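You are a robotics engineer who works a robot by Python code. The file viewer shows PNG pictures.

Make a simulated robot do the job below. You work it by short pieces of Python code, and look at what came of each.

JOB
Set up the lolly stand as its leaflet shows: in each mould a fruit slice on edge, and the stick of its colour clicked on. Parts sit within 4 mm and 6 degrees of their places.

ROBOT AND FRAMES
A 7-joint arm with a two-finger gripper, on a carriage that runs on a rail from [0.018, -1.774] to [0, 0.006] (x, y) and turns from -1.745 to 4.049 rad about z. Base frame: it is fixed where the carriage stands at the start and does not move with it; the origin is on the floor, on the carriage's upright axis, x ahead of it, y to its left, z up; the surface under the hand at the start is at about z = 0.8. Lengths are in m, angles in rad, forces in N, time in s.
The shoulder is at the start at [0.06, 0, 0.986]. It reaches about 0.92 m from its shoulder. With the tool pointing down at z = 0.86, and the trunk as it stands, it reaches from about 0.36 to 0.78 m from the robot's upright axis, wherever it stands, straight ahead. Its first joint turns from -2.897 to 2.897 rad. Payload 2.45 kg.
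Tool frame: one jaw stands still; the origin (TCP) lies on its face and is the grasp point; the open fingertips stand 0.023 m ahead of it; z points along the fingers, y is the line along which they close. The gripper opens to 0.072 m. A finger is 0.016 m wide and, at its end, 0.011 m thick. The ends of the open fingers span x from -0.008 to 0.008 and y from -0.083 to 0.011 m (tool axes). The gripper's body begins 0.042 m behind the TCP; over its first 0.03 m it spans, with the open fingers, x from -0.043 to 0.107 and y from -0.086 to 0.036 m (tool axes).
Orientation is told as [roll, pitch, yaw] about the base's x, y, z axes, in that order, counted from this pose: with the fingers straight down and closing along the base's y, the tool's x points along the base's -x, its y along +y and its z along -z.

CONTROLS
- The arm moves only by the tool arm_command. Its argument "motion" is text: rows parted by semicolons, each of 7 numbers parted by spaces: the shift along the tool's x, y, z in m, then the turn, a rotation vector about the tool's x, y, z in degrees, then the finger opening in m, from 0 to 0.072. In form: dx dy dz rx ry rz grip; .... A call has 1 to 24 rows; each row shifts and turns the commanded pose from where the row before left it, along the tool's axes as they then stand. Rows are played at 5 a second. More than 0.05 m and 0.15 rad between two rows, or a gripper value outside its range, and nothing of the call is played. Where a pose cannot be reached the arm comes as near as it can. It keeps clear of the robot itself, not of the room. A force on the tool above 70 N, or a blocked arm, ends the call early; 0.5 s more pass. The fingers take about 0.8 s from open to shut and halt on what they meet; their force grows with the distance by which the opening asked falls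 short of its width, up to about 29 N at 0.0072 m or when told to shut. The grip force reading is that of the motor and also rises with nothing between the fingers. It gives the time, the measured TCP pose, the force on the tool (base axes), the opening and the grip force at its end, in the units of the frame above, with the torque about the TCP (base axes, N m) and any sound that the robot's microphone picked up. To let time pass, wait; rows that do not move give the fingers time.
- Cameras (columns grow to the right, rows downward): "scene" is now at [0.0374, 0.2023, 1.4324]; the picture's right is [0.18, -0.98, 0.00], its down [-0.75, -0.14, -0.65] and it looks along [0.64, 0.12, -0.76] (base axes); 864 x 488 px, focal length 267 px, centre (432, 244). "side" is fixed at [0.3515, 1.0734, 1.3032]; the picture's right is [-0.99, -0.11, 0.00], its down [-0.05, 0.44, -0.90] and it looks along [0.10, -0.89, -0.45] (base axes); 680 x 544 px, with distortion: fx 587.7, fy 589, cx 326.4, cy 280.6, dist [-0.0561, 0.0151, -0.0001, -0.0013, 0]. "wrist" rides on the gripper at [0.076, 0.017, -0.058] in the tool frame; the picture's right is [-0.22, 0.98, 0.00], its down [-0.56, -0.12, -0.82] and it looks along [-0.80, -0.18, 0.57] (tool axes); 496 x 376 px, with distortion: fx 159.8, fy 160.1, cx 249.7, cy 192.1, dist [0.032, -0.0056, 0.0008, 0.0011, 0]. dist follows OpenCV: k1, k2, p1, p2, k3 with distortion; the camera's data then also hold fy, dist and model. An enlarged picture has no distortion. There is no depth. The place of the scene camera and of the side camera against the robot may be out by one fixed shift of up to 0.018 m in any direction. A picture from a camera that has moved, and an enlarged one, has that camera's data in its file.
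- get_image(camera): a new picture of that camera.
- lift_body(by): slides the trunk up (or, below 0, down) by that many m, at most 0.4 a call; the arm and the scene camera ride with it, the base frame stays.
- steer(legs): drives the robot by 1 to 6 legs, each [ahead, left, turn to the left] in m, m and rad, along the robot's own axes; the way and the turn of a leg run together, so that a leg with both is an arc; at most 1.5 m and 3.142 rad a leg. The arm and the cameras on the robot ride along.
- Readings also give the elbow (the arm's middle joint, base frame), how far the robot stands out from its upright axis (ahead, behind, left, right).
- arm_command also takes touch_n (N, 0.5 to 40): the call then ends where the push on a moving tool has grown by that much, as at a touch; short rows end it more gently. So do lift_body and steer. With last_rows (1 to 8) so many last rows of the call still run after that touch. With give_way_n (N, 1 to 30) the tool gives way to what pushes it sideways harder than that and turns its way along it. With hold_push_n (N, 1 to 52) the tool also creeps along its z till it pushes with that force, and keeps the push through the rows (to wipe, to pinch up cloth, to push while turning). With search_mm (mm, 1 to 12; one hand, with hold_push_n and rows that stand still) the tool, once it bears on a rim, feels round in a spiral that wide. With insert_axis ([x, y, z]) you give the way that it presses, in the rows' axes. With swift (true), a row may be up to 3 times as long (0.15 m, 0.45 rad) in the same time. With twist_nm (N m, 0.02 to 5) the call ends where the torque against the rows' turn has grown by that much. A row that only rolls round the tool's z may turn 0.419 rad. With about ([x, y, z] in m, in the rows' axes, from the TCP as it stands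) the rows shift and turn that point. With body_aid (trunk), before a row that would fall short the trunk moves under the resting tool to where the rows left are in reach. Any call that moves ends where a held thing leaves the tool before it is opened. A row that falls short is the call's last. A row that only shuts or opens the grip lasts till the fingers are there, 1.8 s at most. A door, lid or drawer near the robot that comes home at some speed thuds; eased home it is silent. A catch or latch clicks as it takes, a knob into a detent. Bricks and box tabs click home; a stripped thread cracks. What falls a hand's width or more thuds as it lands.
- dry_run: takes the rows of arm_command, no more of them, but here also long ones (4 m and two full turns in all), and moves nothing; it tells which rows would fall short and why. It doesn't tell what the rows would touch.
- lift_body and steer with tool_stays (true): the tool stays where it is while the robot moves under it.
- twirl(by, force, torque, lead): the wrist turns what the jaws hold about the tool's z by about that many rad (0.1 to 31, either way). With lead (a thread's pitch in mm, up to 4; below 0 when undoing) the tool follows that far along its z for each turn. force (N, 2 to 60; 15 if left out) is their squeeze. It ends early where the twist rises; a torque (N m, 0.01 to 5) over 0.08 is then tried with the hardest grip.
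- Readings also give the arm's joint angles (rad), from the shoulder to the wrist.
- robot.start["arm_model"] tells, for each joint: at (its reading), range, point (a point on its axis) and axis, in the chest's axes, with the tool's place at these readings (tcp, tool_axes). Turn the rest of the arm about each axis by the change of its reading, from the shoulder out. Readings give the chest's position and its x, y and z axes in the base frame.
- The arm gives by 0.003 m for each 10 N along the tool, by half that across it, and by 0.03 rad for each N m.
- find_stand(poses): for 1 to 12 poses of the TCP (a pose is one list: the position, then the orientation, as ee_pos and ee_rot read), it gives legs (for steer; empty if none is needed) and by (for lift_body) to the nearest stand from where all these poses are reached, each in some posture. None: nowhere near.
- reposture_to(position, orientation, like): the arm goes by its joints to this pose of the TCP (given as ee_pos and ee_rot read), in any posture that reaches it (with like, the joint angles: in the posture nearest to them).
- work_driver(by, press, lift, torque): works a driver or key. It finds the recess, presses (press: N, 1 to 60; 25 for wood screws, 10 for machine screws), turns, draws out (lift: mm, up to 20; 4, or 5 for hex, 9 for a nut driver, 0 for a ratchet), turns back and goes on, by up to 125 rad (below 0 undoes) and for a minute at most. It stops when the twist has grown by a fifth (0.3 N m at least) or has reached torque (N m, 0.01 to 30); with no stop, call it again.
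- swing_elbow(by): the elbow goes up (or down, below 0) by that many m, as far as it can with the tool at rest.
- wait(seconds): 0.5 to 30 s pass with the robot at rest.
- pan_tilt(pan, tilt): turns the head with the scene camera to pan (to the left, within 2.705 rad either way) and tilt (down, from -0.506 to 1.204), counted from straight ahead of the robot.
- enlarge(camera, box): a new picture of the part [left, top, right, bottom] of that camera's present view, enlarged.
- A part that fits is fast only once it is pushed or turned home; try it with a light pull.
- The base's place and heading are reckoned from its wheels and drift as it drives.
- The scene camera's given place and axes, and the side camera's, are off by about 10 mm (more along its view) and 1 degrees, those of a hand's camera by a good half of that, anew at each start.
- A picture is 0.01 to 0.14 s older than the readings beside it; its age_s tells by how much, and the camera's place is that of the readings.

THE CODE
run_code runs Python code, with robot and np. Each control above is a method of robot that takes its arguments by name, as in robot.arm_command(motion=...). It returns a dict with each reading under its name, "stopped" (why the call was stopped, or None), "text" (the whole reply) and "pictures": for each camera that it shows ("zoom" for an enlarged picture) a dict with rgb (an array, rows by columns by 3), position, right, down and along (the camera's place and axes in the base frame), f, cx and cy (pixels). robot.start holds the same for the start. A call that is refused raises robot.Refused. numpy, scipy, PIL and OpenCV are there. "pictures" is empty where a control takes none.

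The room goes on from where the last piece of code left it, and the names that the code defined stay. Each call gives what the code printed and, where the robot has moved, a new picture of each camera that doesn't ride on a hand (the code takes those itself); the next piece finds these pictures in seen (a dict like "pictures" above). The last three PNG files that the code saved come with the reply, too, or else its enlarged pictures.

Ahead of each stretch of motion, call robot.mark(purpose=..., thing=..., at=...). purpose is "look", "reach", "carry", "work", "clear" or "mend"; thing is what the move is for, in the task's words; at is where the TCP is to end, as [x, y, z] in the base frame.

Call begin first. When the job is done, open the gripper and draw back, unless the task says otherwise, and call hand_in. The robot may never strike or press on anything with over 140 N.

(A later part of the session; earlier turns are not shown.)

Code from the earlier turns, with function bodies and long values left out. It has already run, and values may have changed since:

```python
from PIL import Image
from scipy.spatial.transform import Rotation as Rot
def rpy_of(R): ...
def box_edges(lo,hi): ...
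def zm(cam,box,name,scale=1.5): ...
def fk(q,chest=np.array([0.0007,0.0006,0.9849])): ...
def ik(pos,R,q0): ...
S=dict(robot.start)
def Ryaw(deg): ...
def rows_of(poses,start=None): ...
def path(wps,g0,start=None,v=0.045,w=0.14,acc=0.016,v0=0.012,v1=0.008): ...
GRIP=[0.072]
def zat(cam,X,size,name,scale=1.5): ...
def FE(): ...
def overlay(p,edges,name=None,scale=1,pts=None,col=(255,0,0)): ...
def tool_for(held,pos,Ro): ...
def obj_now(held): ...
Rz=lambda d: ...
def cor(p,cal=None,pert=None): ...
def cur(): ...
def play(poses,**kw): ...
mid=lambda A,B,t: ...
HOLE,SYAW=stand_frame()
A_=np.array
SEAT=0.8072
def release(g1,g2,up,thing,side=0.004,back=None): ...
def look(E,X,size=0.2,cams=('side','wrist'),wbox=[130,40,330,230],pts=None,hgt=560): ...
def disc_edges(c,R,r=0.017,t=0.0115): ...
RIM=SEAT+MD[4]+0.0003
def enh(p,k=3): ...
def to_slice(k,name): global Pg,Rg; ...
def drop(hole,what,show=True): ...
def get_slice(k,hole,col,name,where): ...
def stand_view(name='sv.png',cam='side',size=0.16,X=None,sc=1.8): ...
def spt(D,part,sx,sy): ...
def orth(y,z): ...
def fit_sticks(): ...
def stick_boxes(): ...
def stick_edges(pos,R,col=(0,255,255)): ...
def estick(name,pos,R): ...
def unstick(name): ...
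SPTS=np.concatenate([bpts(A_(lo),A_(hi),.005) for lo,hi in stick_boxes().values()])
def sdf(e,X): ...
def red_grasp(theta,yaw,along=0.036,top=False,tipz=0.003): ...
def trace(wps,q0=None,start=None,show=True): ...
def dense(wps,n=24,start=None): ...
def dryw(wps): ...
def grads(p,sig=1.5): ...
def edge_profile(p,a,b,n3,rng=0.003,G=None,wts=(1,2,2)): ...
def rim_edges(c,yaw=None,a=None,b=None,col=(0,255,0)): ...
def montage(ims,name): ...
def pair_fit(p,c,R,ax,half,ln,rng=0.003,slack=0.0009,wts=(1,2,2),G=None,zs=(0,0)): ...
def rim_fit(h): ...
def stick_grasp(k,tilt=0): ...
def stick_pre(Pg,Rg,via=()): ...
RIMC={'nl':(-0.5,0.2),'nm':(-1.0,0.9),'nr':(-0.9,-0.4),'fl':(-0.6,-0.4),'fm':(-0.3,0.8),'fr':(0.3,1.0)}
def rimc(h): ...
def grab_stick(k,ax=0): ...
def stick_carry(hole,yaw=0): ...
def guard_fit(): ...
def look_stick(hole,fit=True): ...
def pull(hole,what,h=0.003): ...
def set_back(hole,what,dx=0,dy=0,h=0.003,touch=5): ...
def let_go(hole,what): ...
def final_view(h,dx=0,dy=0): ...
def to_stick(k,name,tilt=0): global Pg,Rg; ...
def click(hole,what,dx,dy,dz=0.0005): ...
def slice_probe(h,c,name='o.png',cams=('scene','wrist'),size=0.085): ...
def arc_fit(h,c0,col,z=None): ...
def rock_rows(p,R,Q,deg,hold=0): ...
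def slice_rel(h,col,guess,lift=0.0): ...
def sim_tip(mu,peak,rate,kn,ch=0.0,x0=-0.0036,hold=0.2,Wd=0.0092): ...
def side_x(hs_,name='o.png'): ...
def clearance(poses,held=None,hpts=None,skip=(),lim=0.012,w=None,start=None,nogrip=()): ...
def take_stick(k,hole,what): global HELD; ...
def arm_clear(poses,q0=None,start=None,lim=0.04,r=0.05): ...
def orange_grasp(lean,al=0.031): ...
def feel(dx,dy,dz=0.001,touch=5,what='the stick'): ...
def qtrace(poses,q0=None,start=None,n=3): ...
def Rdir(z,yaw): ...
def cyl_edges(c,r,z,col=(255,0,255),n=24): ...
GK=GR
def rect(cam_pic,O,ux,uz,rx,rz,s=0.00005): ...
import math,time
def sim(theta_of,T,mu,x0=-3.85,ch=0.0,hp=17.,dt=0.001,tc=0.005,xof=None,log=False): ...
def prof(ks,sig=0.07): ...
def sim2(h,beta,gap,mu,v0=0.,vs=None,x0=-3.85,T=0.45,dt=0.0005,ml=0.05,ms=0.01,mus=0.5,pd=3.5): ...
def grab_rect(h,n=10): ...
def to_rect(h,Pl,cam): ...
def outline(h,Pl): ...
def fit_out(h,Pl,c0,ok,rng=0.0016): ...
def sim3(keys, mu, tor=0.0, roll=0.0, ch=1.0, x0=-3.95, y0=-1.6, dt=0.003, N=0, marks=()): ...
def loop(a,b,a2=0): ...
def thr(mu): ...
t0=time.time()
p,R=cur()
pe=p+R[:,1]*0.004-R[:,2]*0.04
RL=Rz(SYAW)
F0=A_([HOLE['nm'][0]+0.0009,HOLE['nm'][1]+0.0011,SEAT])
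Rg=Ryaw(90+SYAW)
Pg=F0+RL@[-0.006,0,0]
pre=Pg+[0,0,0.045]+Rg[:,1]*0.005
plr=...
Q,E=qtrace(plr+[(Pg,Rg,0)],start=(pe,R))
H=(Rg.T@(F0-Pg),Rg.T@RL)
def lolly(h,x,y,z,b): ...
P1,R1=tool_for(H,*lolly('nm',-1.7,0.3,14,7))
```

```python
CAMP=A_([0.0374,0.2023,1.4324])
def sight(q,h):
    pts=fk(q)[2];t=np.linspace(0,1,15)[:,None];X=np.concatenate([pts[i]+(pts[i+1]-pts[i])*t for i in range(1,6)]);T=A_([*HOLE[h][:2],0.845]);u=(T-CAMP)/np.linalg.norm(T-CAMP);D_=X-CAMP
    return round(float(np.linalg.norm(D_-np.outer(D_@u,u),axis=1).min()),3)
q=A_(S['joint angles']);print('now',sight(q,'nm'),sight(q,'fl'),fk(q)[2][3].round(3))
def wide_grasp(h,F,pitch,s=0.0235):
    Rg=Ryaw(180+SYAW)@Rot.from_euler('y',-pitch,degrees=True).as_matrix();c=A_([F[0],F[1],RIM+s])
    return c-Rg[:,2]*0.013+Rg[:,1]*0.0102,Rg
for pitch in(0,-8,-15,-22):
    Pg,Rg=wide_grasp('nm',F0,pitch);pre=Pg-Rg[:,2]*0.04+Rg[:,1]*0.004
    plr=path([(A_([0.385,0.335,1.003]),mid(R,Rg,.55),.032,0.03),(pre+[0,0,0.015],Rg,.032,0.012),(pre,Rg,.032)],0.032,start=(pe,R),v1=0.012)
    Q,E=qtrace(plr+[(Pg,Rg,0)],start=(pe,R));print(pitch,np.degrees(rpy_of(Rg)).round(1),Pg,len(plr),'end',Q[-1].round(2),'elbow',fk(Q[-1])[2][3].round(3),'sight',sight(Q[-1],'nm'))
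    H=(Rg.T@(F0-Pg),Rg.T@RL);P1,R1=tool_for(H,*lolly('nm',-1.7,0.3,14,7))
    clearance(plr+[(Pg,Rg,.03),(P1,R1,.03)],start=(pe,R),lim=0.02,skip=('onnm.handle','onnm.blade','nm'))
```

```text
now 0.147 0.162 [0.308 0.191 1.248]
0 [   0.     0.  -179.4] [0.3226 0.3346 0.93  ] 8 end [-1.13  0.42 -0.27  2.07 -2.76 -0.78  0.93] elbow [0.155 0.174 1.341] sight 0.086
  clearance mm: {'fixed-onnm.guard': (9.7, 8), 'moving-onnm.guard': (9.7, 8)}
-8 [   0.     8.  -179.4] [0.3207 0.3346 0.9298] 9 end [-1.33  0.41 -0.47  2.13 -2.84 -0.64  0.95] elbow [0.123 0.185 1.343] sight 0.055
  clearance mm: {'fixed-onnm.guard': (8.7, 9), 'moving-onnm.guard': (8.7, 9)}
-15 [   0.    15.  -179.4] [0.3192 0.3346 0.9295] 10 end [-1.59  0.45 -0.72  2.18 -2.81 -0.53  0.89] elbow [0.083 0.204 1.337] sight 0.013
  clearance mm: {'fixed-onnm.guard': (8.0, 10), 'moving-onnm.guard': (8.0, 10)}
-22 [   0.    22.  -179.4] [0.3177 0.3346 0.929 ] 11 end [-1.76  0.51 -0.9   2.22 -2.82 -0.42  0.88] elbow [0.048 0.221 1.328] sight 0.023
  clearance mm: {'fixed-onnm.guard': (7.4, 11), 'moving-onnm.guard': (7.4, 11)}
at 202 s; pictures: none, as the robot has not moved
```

```python
for pitch in(5,10,15,20,30):
  for s in(0.0235,0.033):
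    Pg,Rg=wide_grasp('nm',F0,pitch,s);pre=Pg+[0,0,0.04]+Rg[:,1]*0.004
    plr=path([(A_([0.385,0.335,1.01]),mid(R,Rg,.55),.032,0.03),(pre+[0,0,0.015],Rg,.032,0.012),(pre,Rg,.032)],0.032,start=(pe,R),v1=0.012)
    Q,E=qtrace(plr+[(Pg,Rg,0)],start=(pe,R));H=(Rg.T@(F0-Pg),Rg.T@RL);P1,R1=tool_for(H,*lolly('nm',-1.7,0.3,14,7));q1=ik(P1,R1,Q[-1])[0]
    print(pitch,s,np.degrees(rpy_of(Rg)).round(1),Pg,len(plr),'end',Q[-1].round(2),'elbow',fk(Q[-1])[2][3].round(3),'sight',sight(Q[-1],'nm'),sight(q1,'nm'))
    clearance(plr+[(Pg,Rg,.03),(P1,R1,.03)],start=(pe,R),lim=0.02,skip=('onnm.handle','onnm.blade','nm'))
```

```text
5 0.0235 [   0.    -5.  -179.4] [0.3237 0.3346 0.9299] 8 end [-1.07  0.43 -0.24  2.04 -2.67 -0.88  0.88] elbow [0.167 0.175 1.338] sight 0.093 0.106
  clearance mm: {'fixed-onnm.guard': (9.0, 8), 'moving-onnm.guard': (9.0, 8)}
5 0.033 [   0.    -5.  -179.4] [0.3237 0.3346 0.9394] 8 end [-1.07  0.42 -0.24  2.03 -2.67 -0.91  0.9 ] elbow [0.164 0.17  1.341] sight 0.095 0.108
  clearance mm: {'fixed-onnm.guard': (18.5, 8), 'moving-onnm.guard': (18.5, 8)}
10 0.0235 [   0.   -10.  -179.4] [0.3248 0.3346 0.9298] 7 end [-1.02  0.46 -0.22  2.   -2.58 -0.98  0.84] elbow [0.179 0.177 1.333] sight 0.098 0.11
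  clearance mm: {'fixed-onnm.guard': (8.5, 7), 'moving-onnm.guard': (8.5, 7)}
10 0.033 [   0.   -10.  -179.4] [0.3248 0.3346 0.9393] 7 end [-1.02  0.44 -0.22  1.99 -2.58 -1.01  0.86] elbow [0.176 0.172 1.336] sight 0.1 0.111
  clearance mm: {'fixed-onnm.guard': (18.0, 7), 'moving-onnm.guard': (18.0, 7)}
15 0.0235 [   0.   -15.  -179.4] [0.3259 0.3346 0.9295] 6 end [-0.98  0.48 -0.21  1.97 -2.5  -1.08  0.82] elbow [0.191 0.18  1.327] sight 0.103 0.114
  clearance mm: {'fixed-onnm.guard': (8.0, 6), 'moving-onnm.guard': (8.0, 6)}
15 0.033 [   0.   -15.  -179.4] [0.3259 0.3346 0.939 ] 6 end [-0.98  0.47 -0.21  1.96 -2.5  -1.11  0.84] elbow [0.188 0.175 1.331] sight 0.105 0.116
  clearance mm: {'fixed-onnm.guard': (17.5, 6), 'moving-onnm.guard': (17.5, 6)}
20 0.0235 [   0.   -20.  -179.4] [0.327  0.3347 0.9292] 6 end [-0.94  0.51 -0.19  1.93 -2.43 -1.18  0.81] elbow [0.203 0.183 1.321] sight 0.107 0.118
  clearance mm: {'fixed-onnm.guard': (7.6, 6), 'moving-onnm.guard': (7.6, 6)}
20 0.033 [   0.   -20.  -179.4] [0.327  0.3347 0.9387] 6 end [-0.94  0.49 -0.19  1.92 -2.43 -1.21  0.83] elbow [0.2   0.179 1.324] sight 0.109 0.12
  clearance mm: {'fixed-onnm.guard': (17.1, 6), 'moving-onnm.guard': (17.1, 6)}
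30 0.0235 [   0.   -30.  -179.4] [0.3291 0.3347 0.9282] 5 end [-0.87  0.57 -0.16  1.86 -2.29 -1.39  0.82] elbow [0.228 0.189 1.305] sight 0.116 0.127
  clearance mm: {'body-onfl.handle': (15.4, 6), 'body-onfm.handle': (14.8, 6), 'fixed-onnm.guard': (7.0, 5), 'moving-onnm.guard': (7.0, 5)}
30 0.033 [   0.   -30.  -179.4] [0.3291 0.3347 0.9377] 5 end [-0.87  0.56 -0.16  1.86 -2.29 -1.41  0.84] elbow [0.225 0.185 1.309] sight 0.117 0.128
  clearance mm: {'fixed-onnm.guard': (16.5, 5), 'moving-onnm.guard': (16.5, 5)}
at 202 s; pictures: none, as the robot has not moved
```

```python
release(.026,.032,0.04,'the second red stick')
p,R=cur()
Pg,Rg=wide_grasp('nm',F0,20);pre=Pg+[0,0,0.042]+Rg[:,1]*0.005
plr=path([(A_([0.375,0.331,1.003]),mid(R,Rg,.55),.032,0.03),(pre+[0,0,0.015],Rg,.032,0.012),(pre,Rg,.032)],0.032,v1=0.012)
assert clearance(plr,lim=0.025)>0.005
t=robot.dry_run(motion='; '.join(rows_of(plr+[(Pg,Rg,.032)])))['text'];assert 'every row is in reach' in t,t
robot.mark(purpose='mend',thing='the near strawberry lolly, whose slice stands against the wall',at=Pg.tolist())
play(plr)
OL=A_([F0[0],F0[1],RIM])
look(stick_edges(OL,RL)+FE(),OL+[0,0,0.035],0.14,('side','scene'),hgt=620)
```

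```text
t 203.4 pos [0.4338 0.3296 0.9716] rpy [  -0.2  -47.4 -179.3] F [0.6, -0.6, -0.1] T [0.01, 0.01, 0.0] w 0.0321 ff 0.2 stopped None | joints allow a turn about the tool's z of: [1.92, -5.061]
  rows 4 err mm [ 0.7 -2.6  0.1] cam-ee [-1.1 -1.2  1.1] deg [-0.07 -0.11  0.01] q [-0.616, 0.789, -0.065, 1.372, -1.962, -2.135, 1.175] chest z 0.9851
  clearance mm: {'fixed-onfm.handle': (21.0, 1), 'moving-onfm.handle': (21.6, 1), 'fixed-onnm.handle': (6.3, 5), 'moving-onnm.handle': (8.0, 5)}
t 205.0 pos [0.3274 0.3294 0.9719] rpy [   0.2  -20.1 -179.4] F [0.4, 0.7, 0.4] T [0.02, 0.01, 0.05] w 0.0321 ff 0.1 stopped None | joints allow a turn about the tool's z of: [2.269, -4.189]
  rows 6 err mm [-0.2 -0.5  0.2] cam-ee [-1.1 -0.5 -1.1] deg [-0.16  0.01  0.06] q [-0.955, 0.442, -0.218, 1.897, -2.416, -1.309, 0.888] chest z 0.9851
at 205 s; pictures: scene, side, o.png
```

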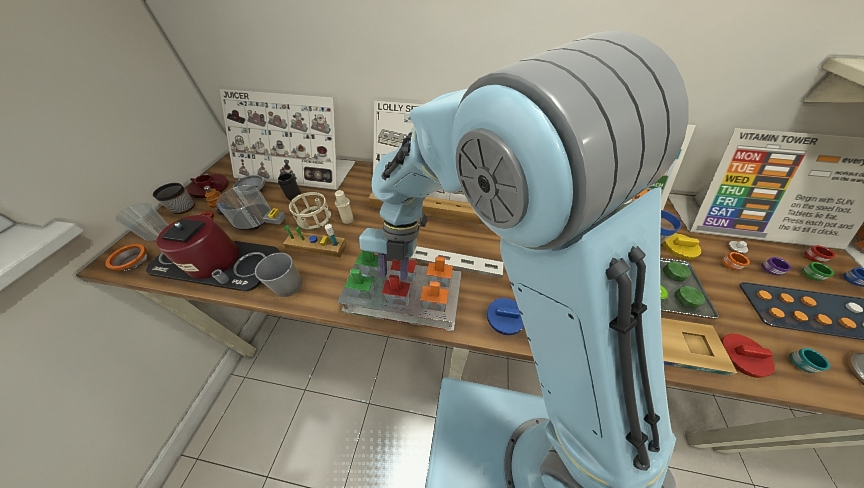

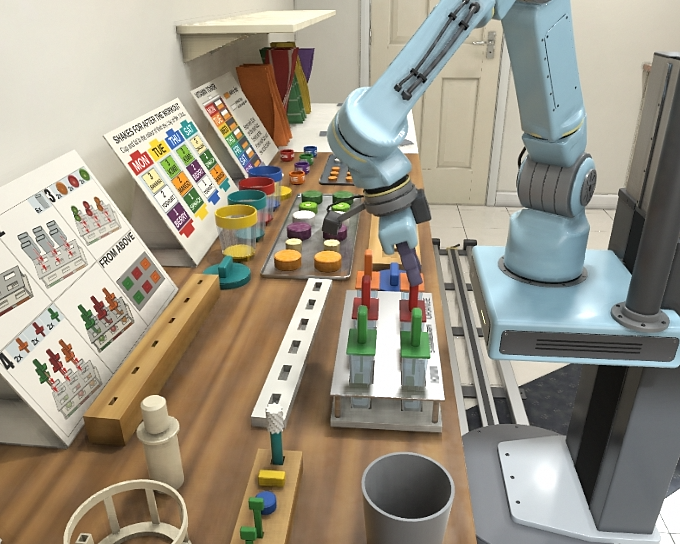

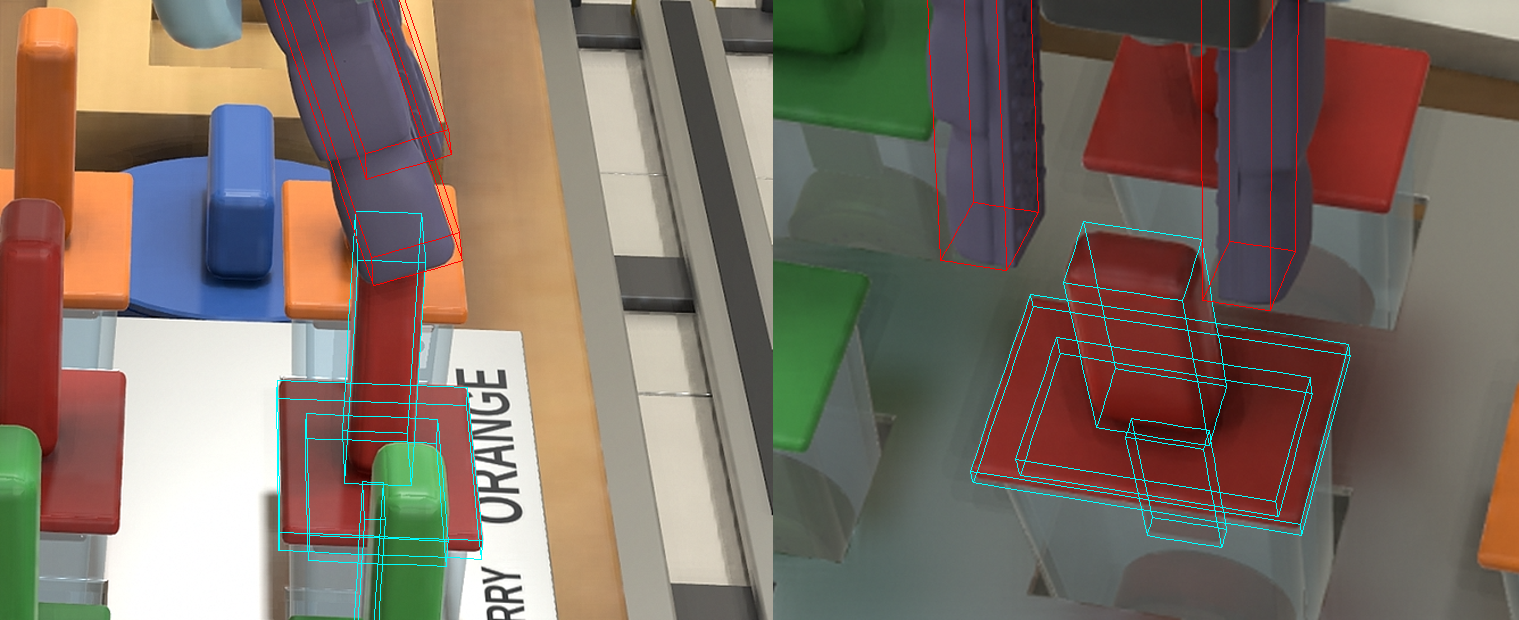

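```python
y=Rg[:,1];Pg3=Pg-y*0.0005
robot.mark(purpose='mend',thing='the near strawberry lolly, whose slice stands against the wall',at=Pg3.tolist())
play(path([(Pg3+y*0.003,Rg,.029,0,0.018)],GRIP[0])+[(Pg3+y*0.0002,Rg,.025),(Pg3+y*0.0002,Rg,GK)])
assert 0.018<S['width']<0.023 and S['finger_force']>15
p,R=cur();HELD=(R.T@(F0-p),R.T@RL);unstick('onnm')
W=[tool_for(HELD,*lolly('nm',*a)) for a in((0.6,0.7,3.5,0),(0.2,0.4,7.5,0.7),(-0.7,0.4,11.5,3.7),(-1.8,0.4,14,7))]
robot.mark(purpose='mend',thing='lean the near strawberry lolly in its hole to settle its slice',at=W[-1][0].tolist())
play([(P_,R_,GK) for P_,R_ in W])
def lolly_look(h,name='o.png'):
    F,Rl=obj_now(HELD);o=F+Rl[:,2]*(RIM-SEAT);print('foot-hole',(RL.T@(F-A_([*HOLE[h][:2],SEAT]))*1000).round(1),'lean',Rot.from_matrix(RL.T@Rl).as_rotvec(degrees=True).round(1))
    look(stick_edges(o,Rl),o-[0,0,0.005],0.13,('side','scene'),hgt=620)
lolly_look('nm')
```

```text
t 206.6 pos [0.3272 0.3358 0.9287] rpy [   0.3  -20.1 -179.9] F [0.1, 0.2, -0.2] T [-0.02, -0.02, -0.02] w 0.0208 ff 28.9 stopped None | joints allow a turn about the tool's z of: [2.443, -4.189]
  rows 5 err mm [ 0.5  0.3 -0.8] cam-ee [ 0.6 -1.2 -0.6] deg [-0.3   0.14 -0.31] q [-0.955, 0.518, -0.209, 1.923, -2.414, -1.192, 0.817] chest z 0.9851
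t 207.9 pos [0.3384 0.3358 0.9419] rpy [  -0.1  -26.6 -179.2] F [0.2, 0.7, -0.2] T [-0.01, -0.02, 0.0] w 0.0208 ff 28.8 stopped None | joints allow a turn about the tool's z of: [2.269, -4.189] heard: pop
  rows 4 err mm [0.1 0.3 1.2] cam-ee [ 1.9 -2.   1.2] deg [ 0.29 -0.38  0.25] q [-0.883, 0.55, -0.182, 1.836, -2.325, -1.386, 0.845] chest z 0.9851
foot-hole [-1.4  0.8 14.5] lean [0.1 6.8 0.1]
at 208 s; pictures: scene, side, o.png
```

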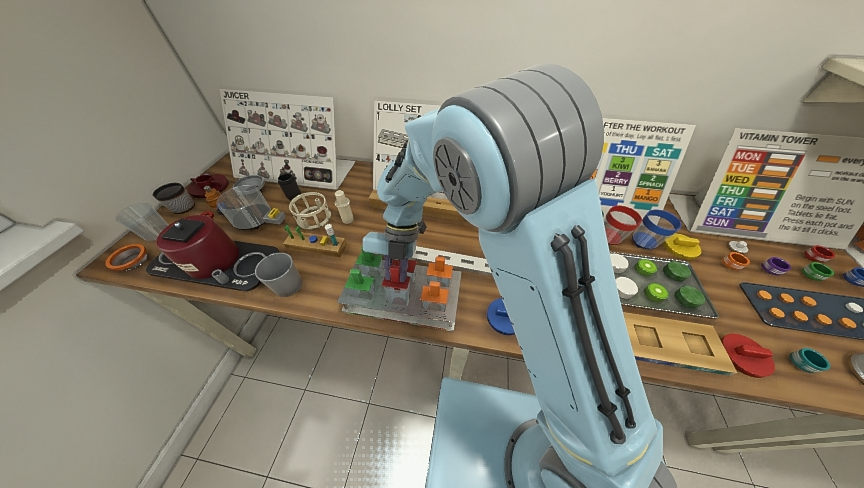

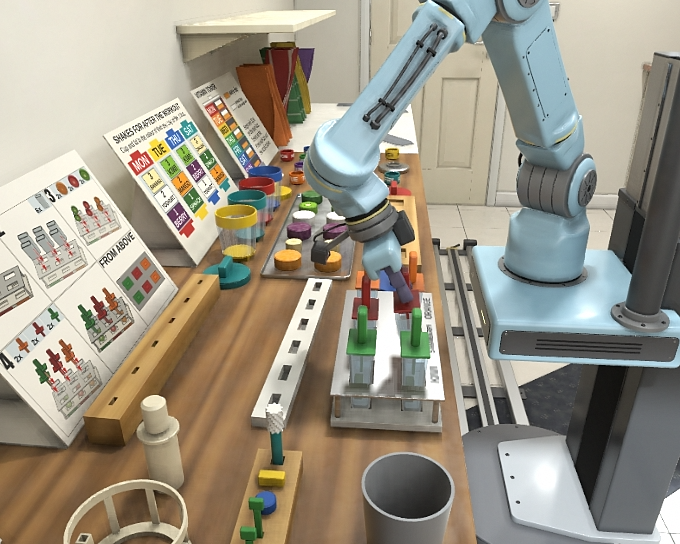

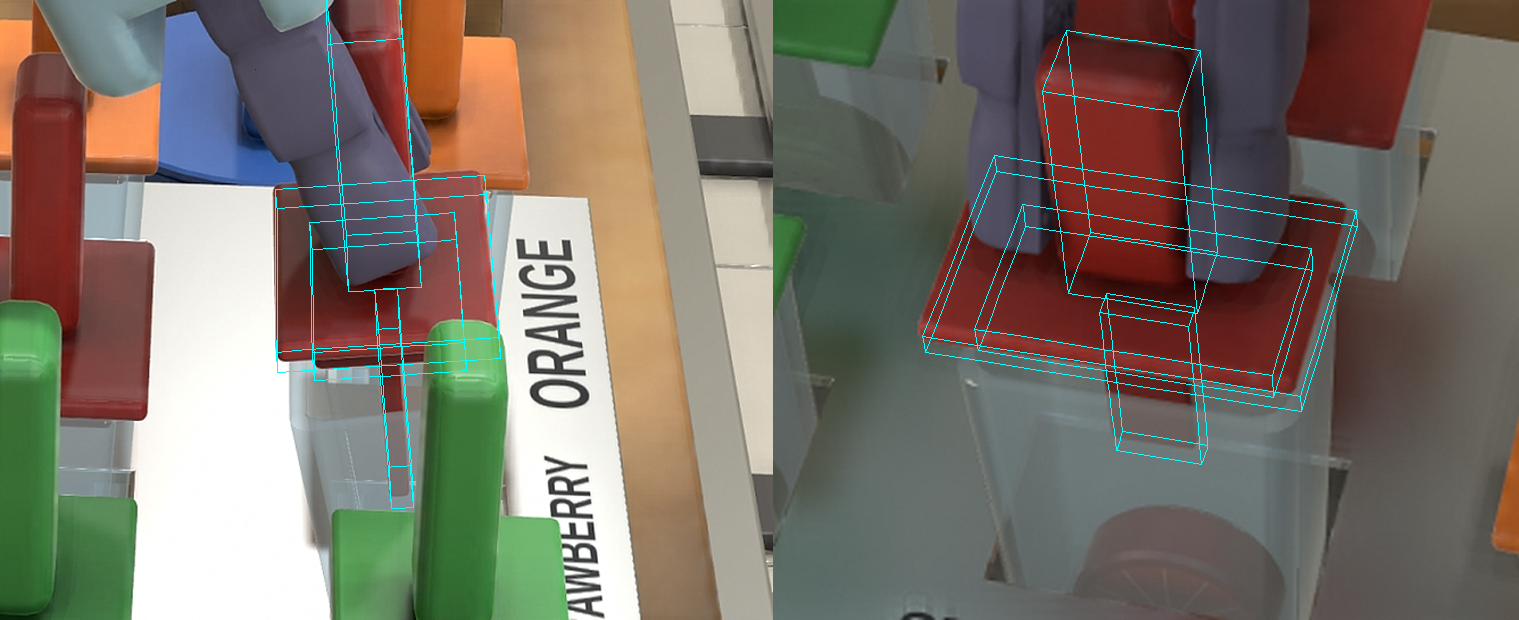

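```python
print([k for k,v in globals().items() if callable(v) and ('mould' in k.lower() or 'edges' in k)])
X=A_([*HOLE['nm'][:2],0.865])
row=[]
for cam,sz in(('side',0.13),('scene',0.15)):
    p_=zat(cam,X,sz,'m_'+cam,0);im=Image.fromarray(np.clip((enh(p_,1.5)['rgb'].astype(float)-25)*1.5,0,255).astype(np.uint8));k=760/im.height;im=im.resize((int(im.width*k),760),Image.BICUBIC)
    c=0.15 if cam=='side' else 0.2;row.append(im.crop((int(im.width*c),0,int(im.width*(1-c)),760)))
montage([row],'o1.png')
p_=zm('wrist',[150,20,330,200],'m_wrist',0);im=Image.fromarray(np.clip((p_['rgb'].astype(float)-15)*1.6,0,255).astype(np.uint8));im.resize((int(im.width*760/im.height),760),Image.BICUBIC).save('o2.png')
```

```text
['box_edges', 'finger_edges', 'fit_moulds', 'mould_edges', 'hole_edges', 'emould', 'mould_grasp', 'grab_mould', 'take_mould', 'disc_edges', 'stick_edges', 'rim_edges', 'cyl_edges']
at 208 s; pictures: o1.png, o2.png
```

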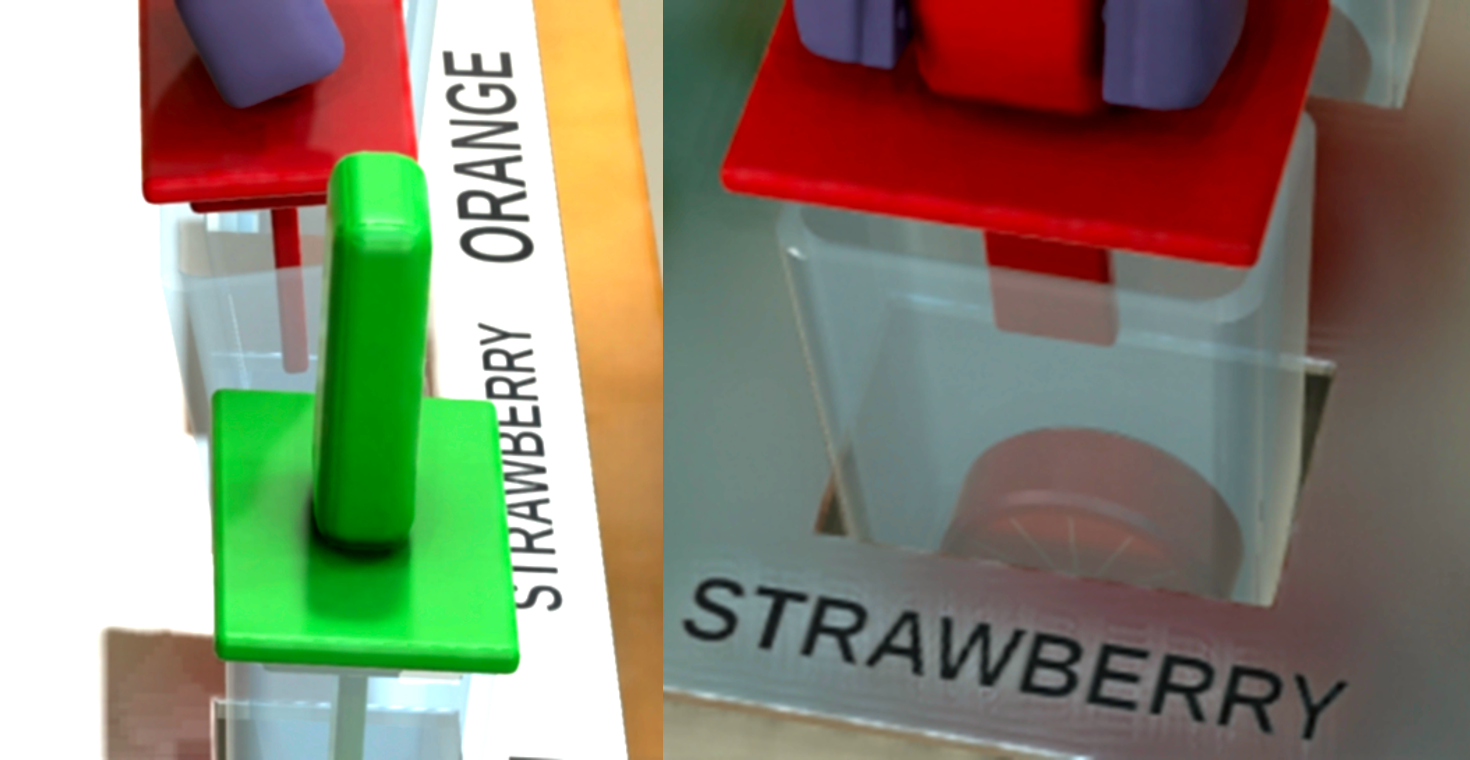

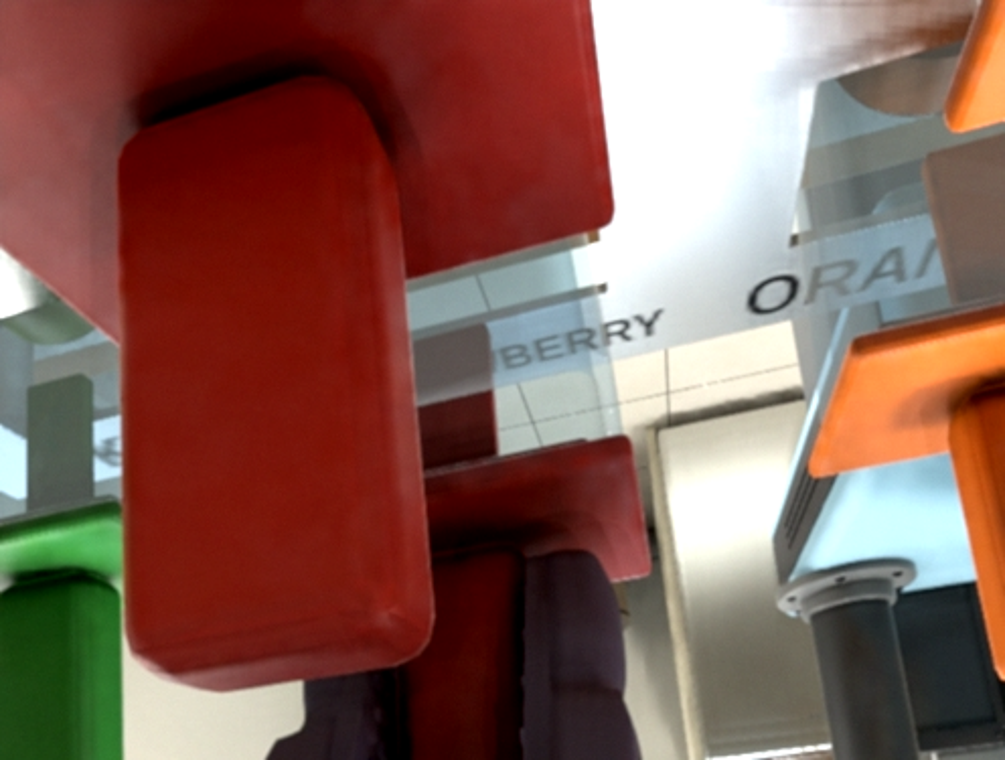

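```python
def medges(F,Rl,col=(255,0,255),H_=0.0865,top=(0.0315,0.0534),bot=(0.0239,0.0458)):
    T=[F+Rl@[sx*top[0]/2,sy*top[1]/2,H_] for sx,sy in((1,1),(1,-1),(-1,-1),(-1,1))];B=[F+Rl@[sx*bot[0]/2,sy*bot[1]/2,0] for sx,sy in((1,1),(1,-1),(-1,-1),(-1,1))]
    return [(T[i],T[(i+1)%4],col) for i in range(4)]+[(T[i],B[i],col) for i in range(4)]
def show_mould(h,x,y,z,b,sx=0,sy=0,sb=0,extra=()):
    F,Rl=lolly(h,x,y,z,b);c=F+Rl@A_([sx,sy,20.5])/1000
    E=medges(F,Rl)+[(a,b_,(255,255,0)) for a,b_ in disc_edges(c,Rl@Rot.from_euler('y',sb,degrees=True).as_matrix(),r=0.0167,t=0.0105)]+list(extra);row=[]
    for cam,sz in(('side',0.11),('scene',0.15)):
        p_=zat(cam,A_([*HOLE[h][:2],0.872]),sz,'m_'+cam,0);q=enh(p_,1.5)
        if cam=='scene': q['rgb']=np.clip((q['rgb'].astype(float)-35)*2,0,255).astype(np.uint8)
        im=overlay(cor(q),E,None,760/p_['rgb'].shape[0]);c_=0.12 if cam=='side' else 0.2;row.append(im.crop((int(im.width*c_),0,int(im.width*(1-c_)),760)))
    montage([row],'o.png')
show_mould('nm',-3.2,0.4,2.3,6.5,0,0)
```

```text
at 208 s; pictures: o.png
```

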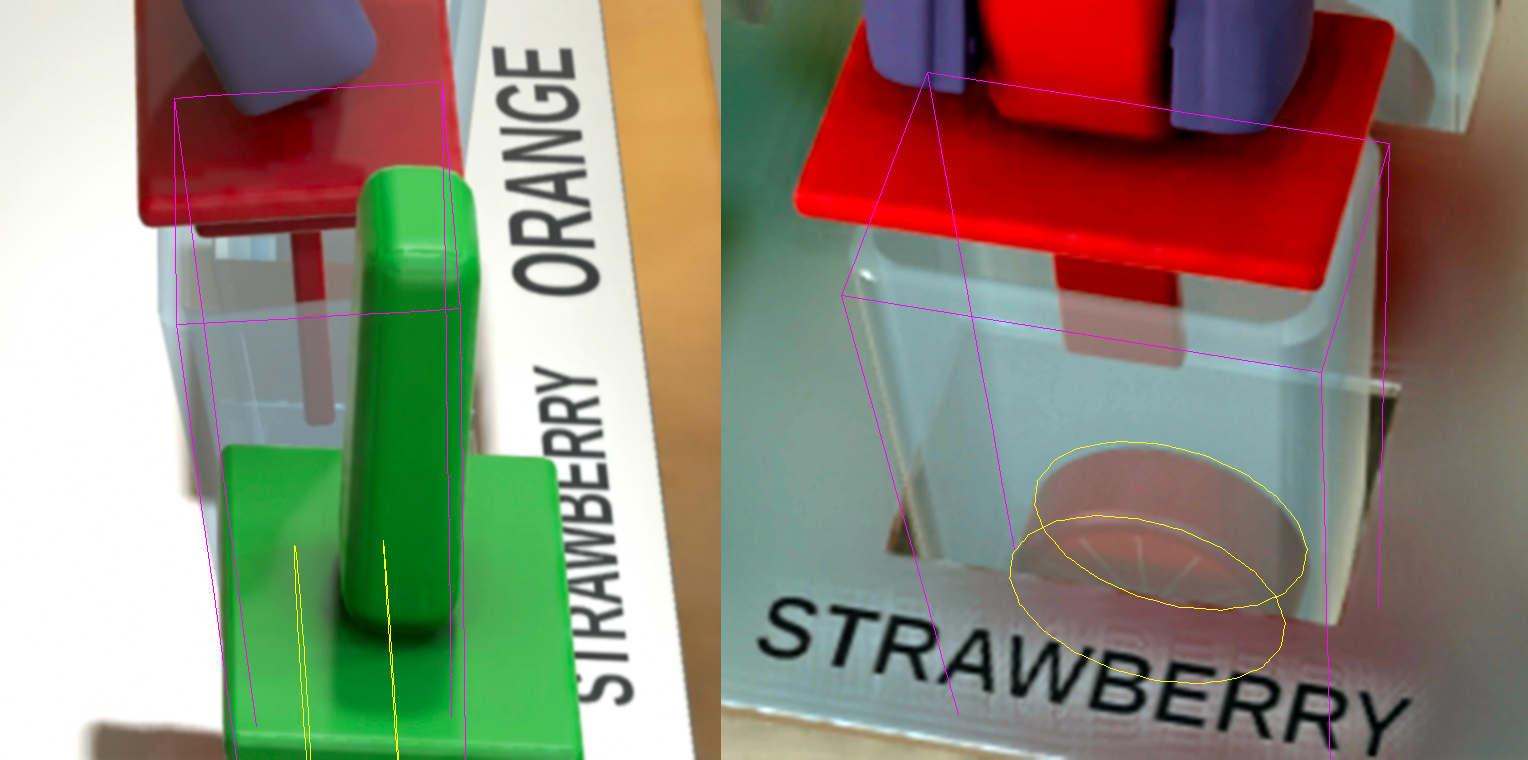

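```python
HELD=(HELD[0]+HELD[1][:,2]*(RIM-SEAT+0.001),HELD[1])
def stick_at(h,x,y,z,b=0): return tool_for(HELD,A_([HOLE[h][0],HOLE[h][1],RIM])+RL@A_([x,y,z])/1000,RL@Rot.from_euler('y',b,degrees=True).as_matrix())
W=[stick_at('nm',*a) for a in((7,0.2,19,5),(3,0,25,2),(-2,0,28,0),(-6,0,28,0),(-9,0,28,0),(-11,0,28,0),(-12.3,0,28,0),(-13.2,0,28,0))]
pl=[(P_,R_,GK) for P_,R_ in W]
c=clearance(pl,HELD,SPTS,w=.0208,lim=0.03,nogrip=(('held','nm'),('held','stand')));assert c>0.008
robot.mark(purpose='mend',thing='ease the leaning strawberry mould back into its pocket',at=W[-1][0].tolist())
play(pl,touch_n=3)
o,Ro=obj_now(HELD);print('stick',(RL.T@(o-A_([*HOLE['nm'][:2],RIM]))*1000).round(1))
show_mould('nm',-1.2,0.2,0.7,-1,-1,0,extra=[(o+Ro@a,o+Ro@b,(0,255,255)) for n in('guard','blade') for a,b in box_edges(*stick_boxes()[n])])
```

```text
clearance mm: {'body-onfl.handle': (28.9, 0), 'body-onfm.handle': (28.7, 0), 'fixed-nm': (26.0, 0), 'moving-nm': (26.0, 0), 'held-fm': (27.8, 0), 'held-onfm.guard': (23.4, 0), 'cam-onfm.handle': (29.7, 7)}
t 210.1 pos [0.3138 0.3357 0.956 ] rpy [   0.2  -20.3 -179.9] F [0.6, 0.5, 0.6] T [0.0, -0.03, 0.03] w 0.0208 ff 28.9 stopped None | joints allow a turn about the tool's z of: [2.269, -4.189]
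  rows 8 err mm [0.4 1.5 0.2] cam-ee [-0.6 -0.7  0.1] deg [-0.05  0.29 -0.29] q [-0.974, 0.457, -0.209, 1.93, -2.41, -1.25, 0.878] chest z 0.9851
stick [-13.1   0.7  28.1]
at 210 s; pictures: scene, side, o.png
```

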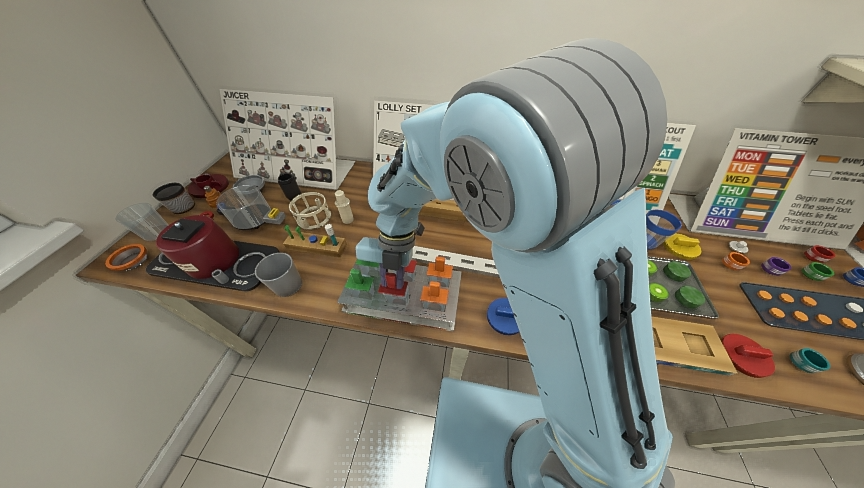

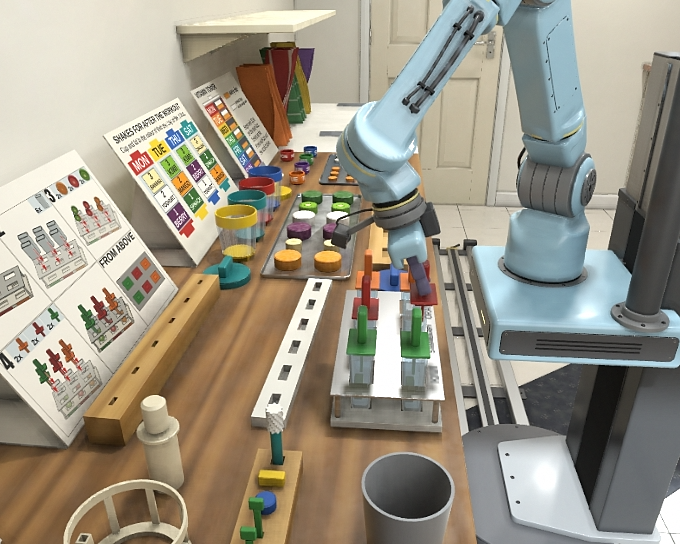

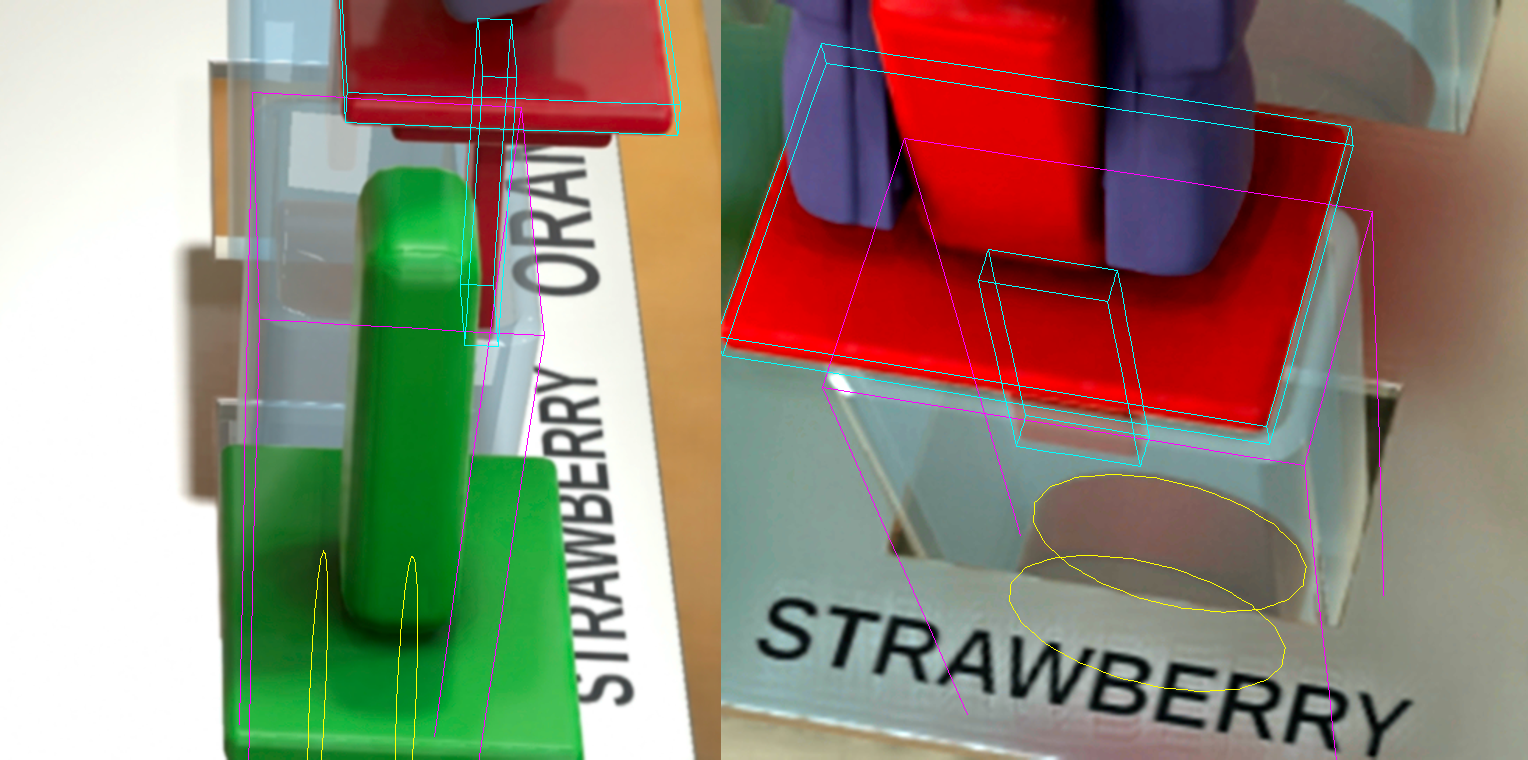

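```python
W=[stick_at('nm',*a) for a in((-8,0.3,27,0),(-2.5,0.3,22,0),(-1.2,0.3,15,0),(-1.2,0.3,10.5,0))]
robot.mark(purpose='mend',thing='bring the near red stick back over its mould',at=W[-1][0].tolist())
play([(P_,R_,GK) for P_,R_ in W])
RIMC['nm']=(-1.2,0.4)
d=look_stick('nm')
```

```text
t 211.2 pos [0.3245 0.3353 0.9373] rpy [   0.2  -20.1 -179.5] F [-0.4, 0.7, -1.0] T [-0.04, -0.03, 0.0] w 0.0208 ff 29.4 stopped None | joints allow a turn about the tool's z of: [2.443, -4.189]
  rows 4 err mm [-0.7  0.9 -1.3] cam-ee [-0.2 -0.2 -0.6] deg [-0.01 -0.02  0.1 ] q [-0.958, 0.499, -0.211, 1.923, -2.416, -1.211, 0.829] chest z 0.9851
guard seen off model mm [0.3 0.1 0.4 0.8]
stick - rim mm [-0.1  0.5  9.9] axes [-0. -0.  0.]
at 211 s; pictures: scene, side, o.png
```

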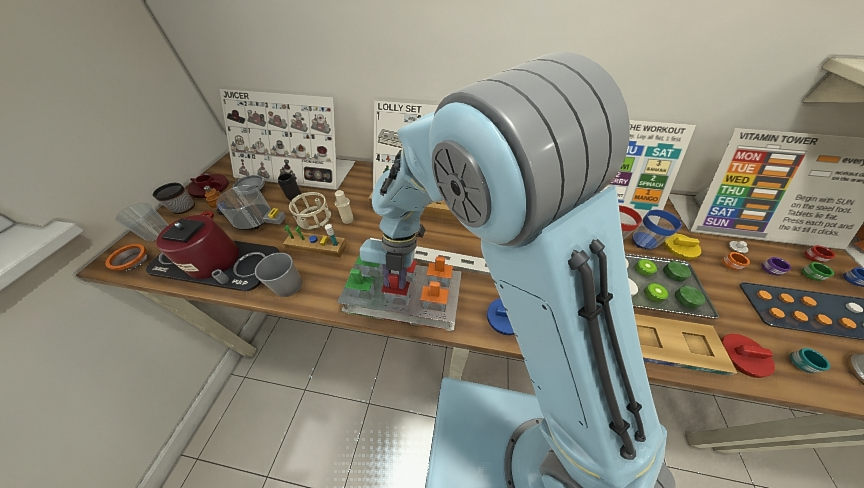

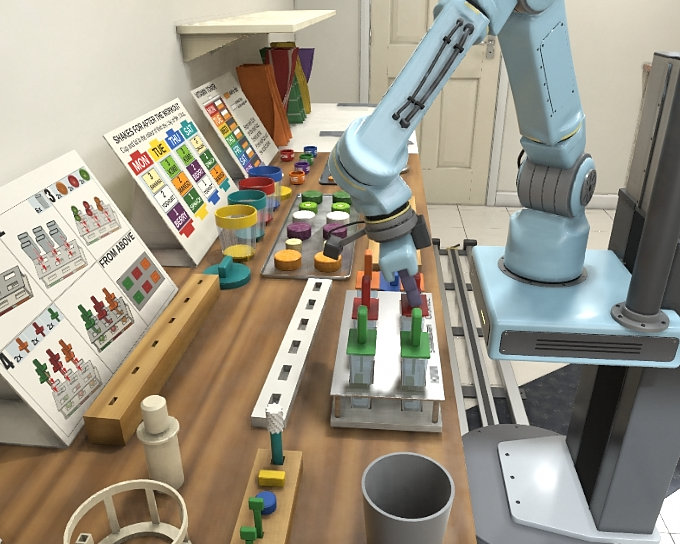

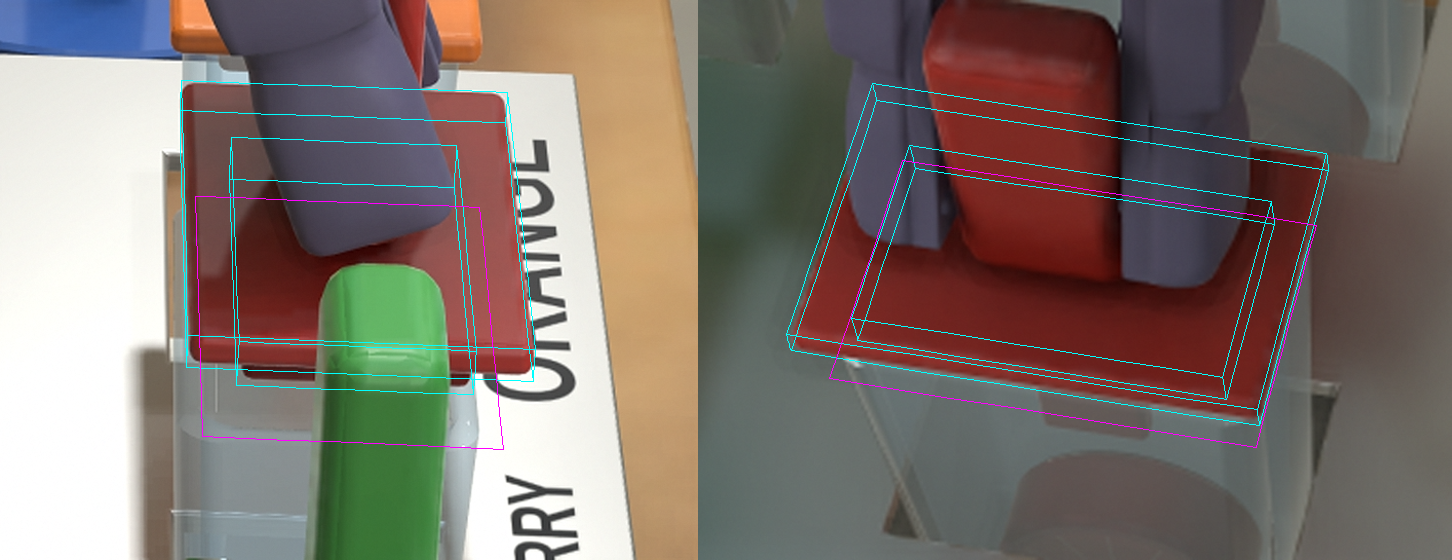

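```python
RIMC['nm']=(1.5,0.3)
show_mould('nm',1.5,0.3,0.7,0,-1.0,0)
Image.open('o.png').save('o1.png')
d=look_stick('nm')
```

```text
guard seen off model mm [0.3 0.1 0.4 0.8]
stick - rim mm [-2.8  0.5  9.9] axes [-0. -0.  0.]
at 211 s; pictures: o1.png, o.png
```

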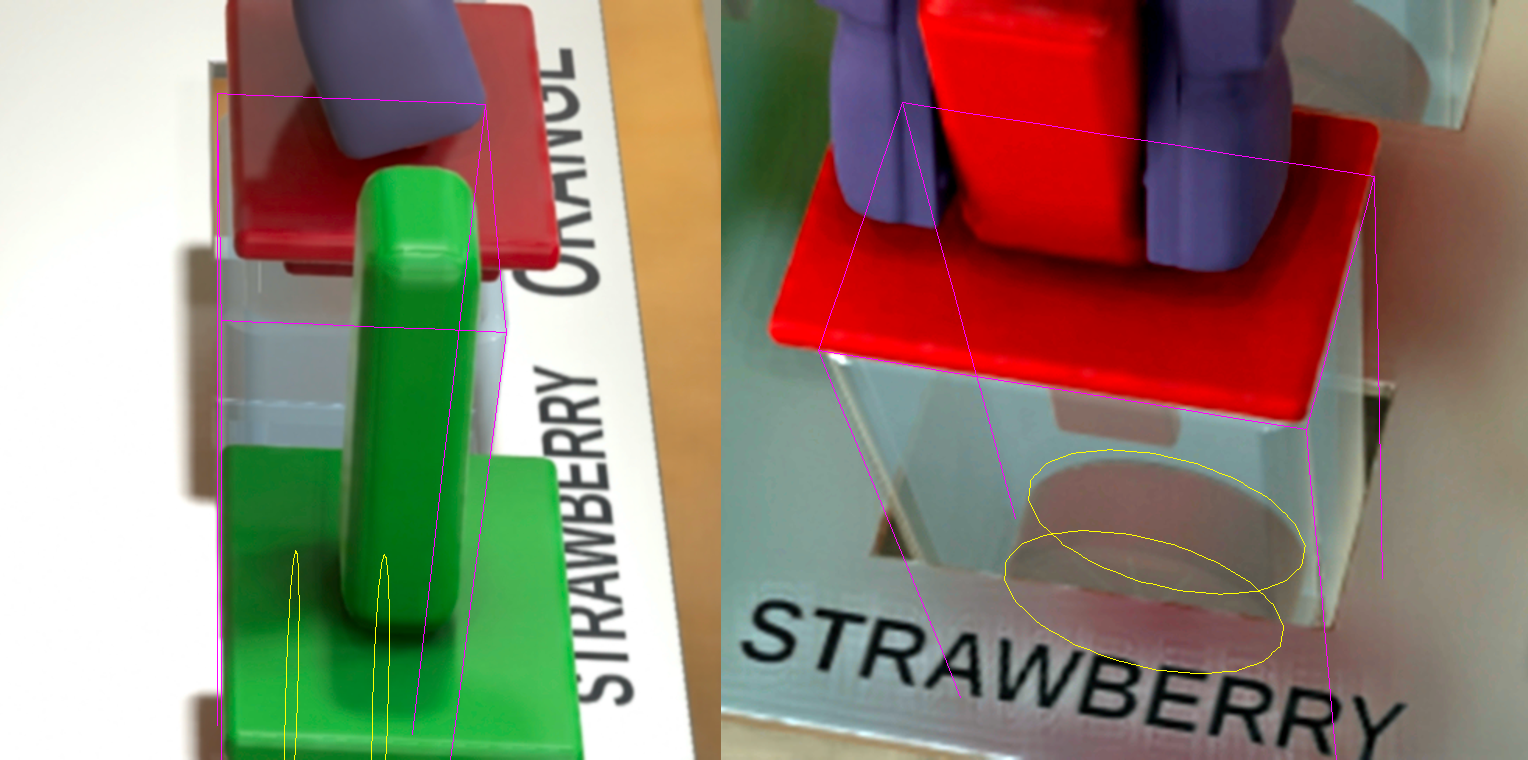

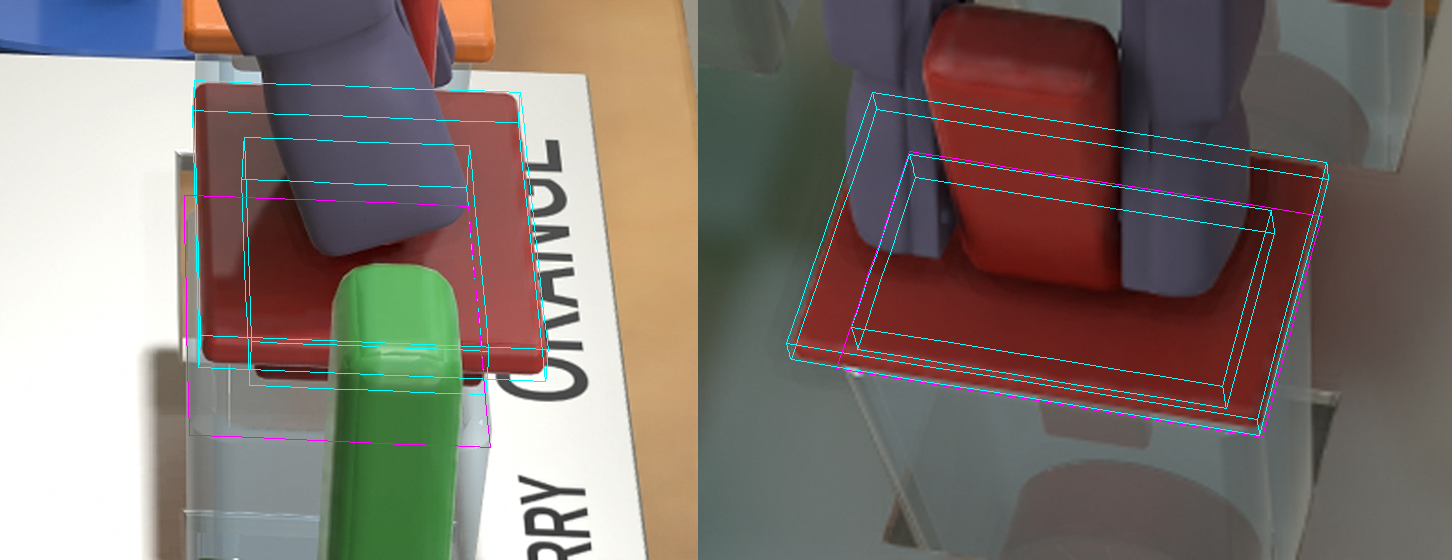

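```python
click('nm','the near red stick',0.0024,-0.0003,0.0)
```

```text
t 213.2 pos [0.3267 0.3346 0.928 ] rpy [   0.1  -20.1 -179.5] F [0.6, 0.3, 0.0] T [0.05, 0.01, -0.01] w 0.0208 ff 28.6 stopped stopped in row 7: the force on the tool changed by as much as was asked; the commanded pose now lies on the row's line, as far along as the tool got | joints allow a turn about the tool's z of: [2.443, -4.189] heard: snap stopped in row 7: the force on the tool changed by as much as was asked; the commanded pose now lies on the row's line, as far along as the tool got
  rows 7 err mm [-0.5 -0.1  4. ] cam-ee [-0.2 -0.5  0.3] deg [0.09 0.02 0.06] q [-0.953, 0.518, -0.209, 1.925, -2.414, -1.19, 0.808] chest z 0.9851
guard above rim mm 0.4
t 213.8 pos [0.3272 0.3357 0.9302] rpy [   0.2  -20.  -179.6] F [0.0, 0.0, -0.1] T [-0.02, -0.01, -0.01] w 0.0208 ff 28.6 stopped None | joints allow a turn about the tool's z of: [2.443, -4.189]
  rows 2 err mm [ 0.4  1.2 -0.8] cam-ee [-0.4 -0.4  0.2] deg [-0.07 -0.06 -0.  ] q [-0.955, 0.515, -0.211, 1.923, -2.416, -1.197, 0.813] chest z 0.9851
at 214 s; pictures: scene, side, pull.png
```

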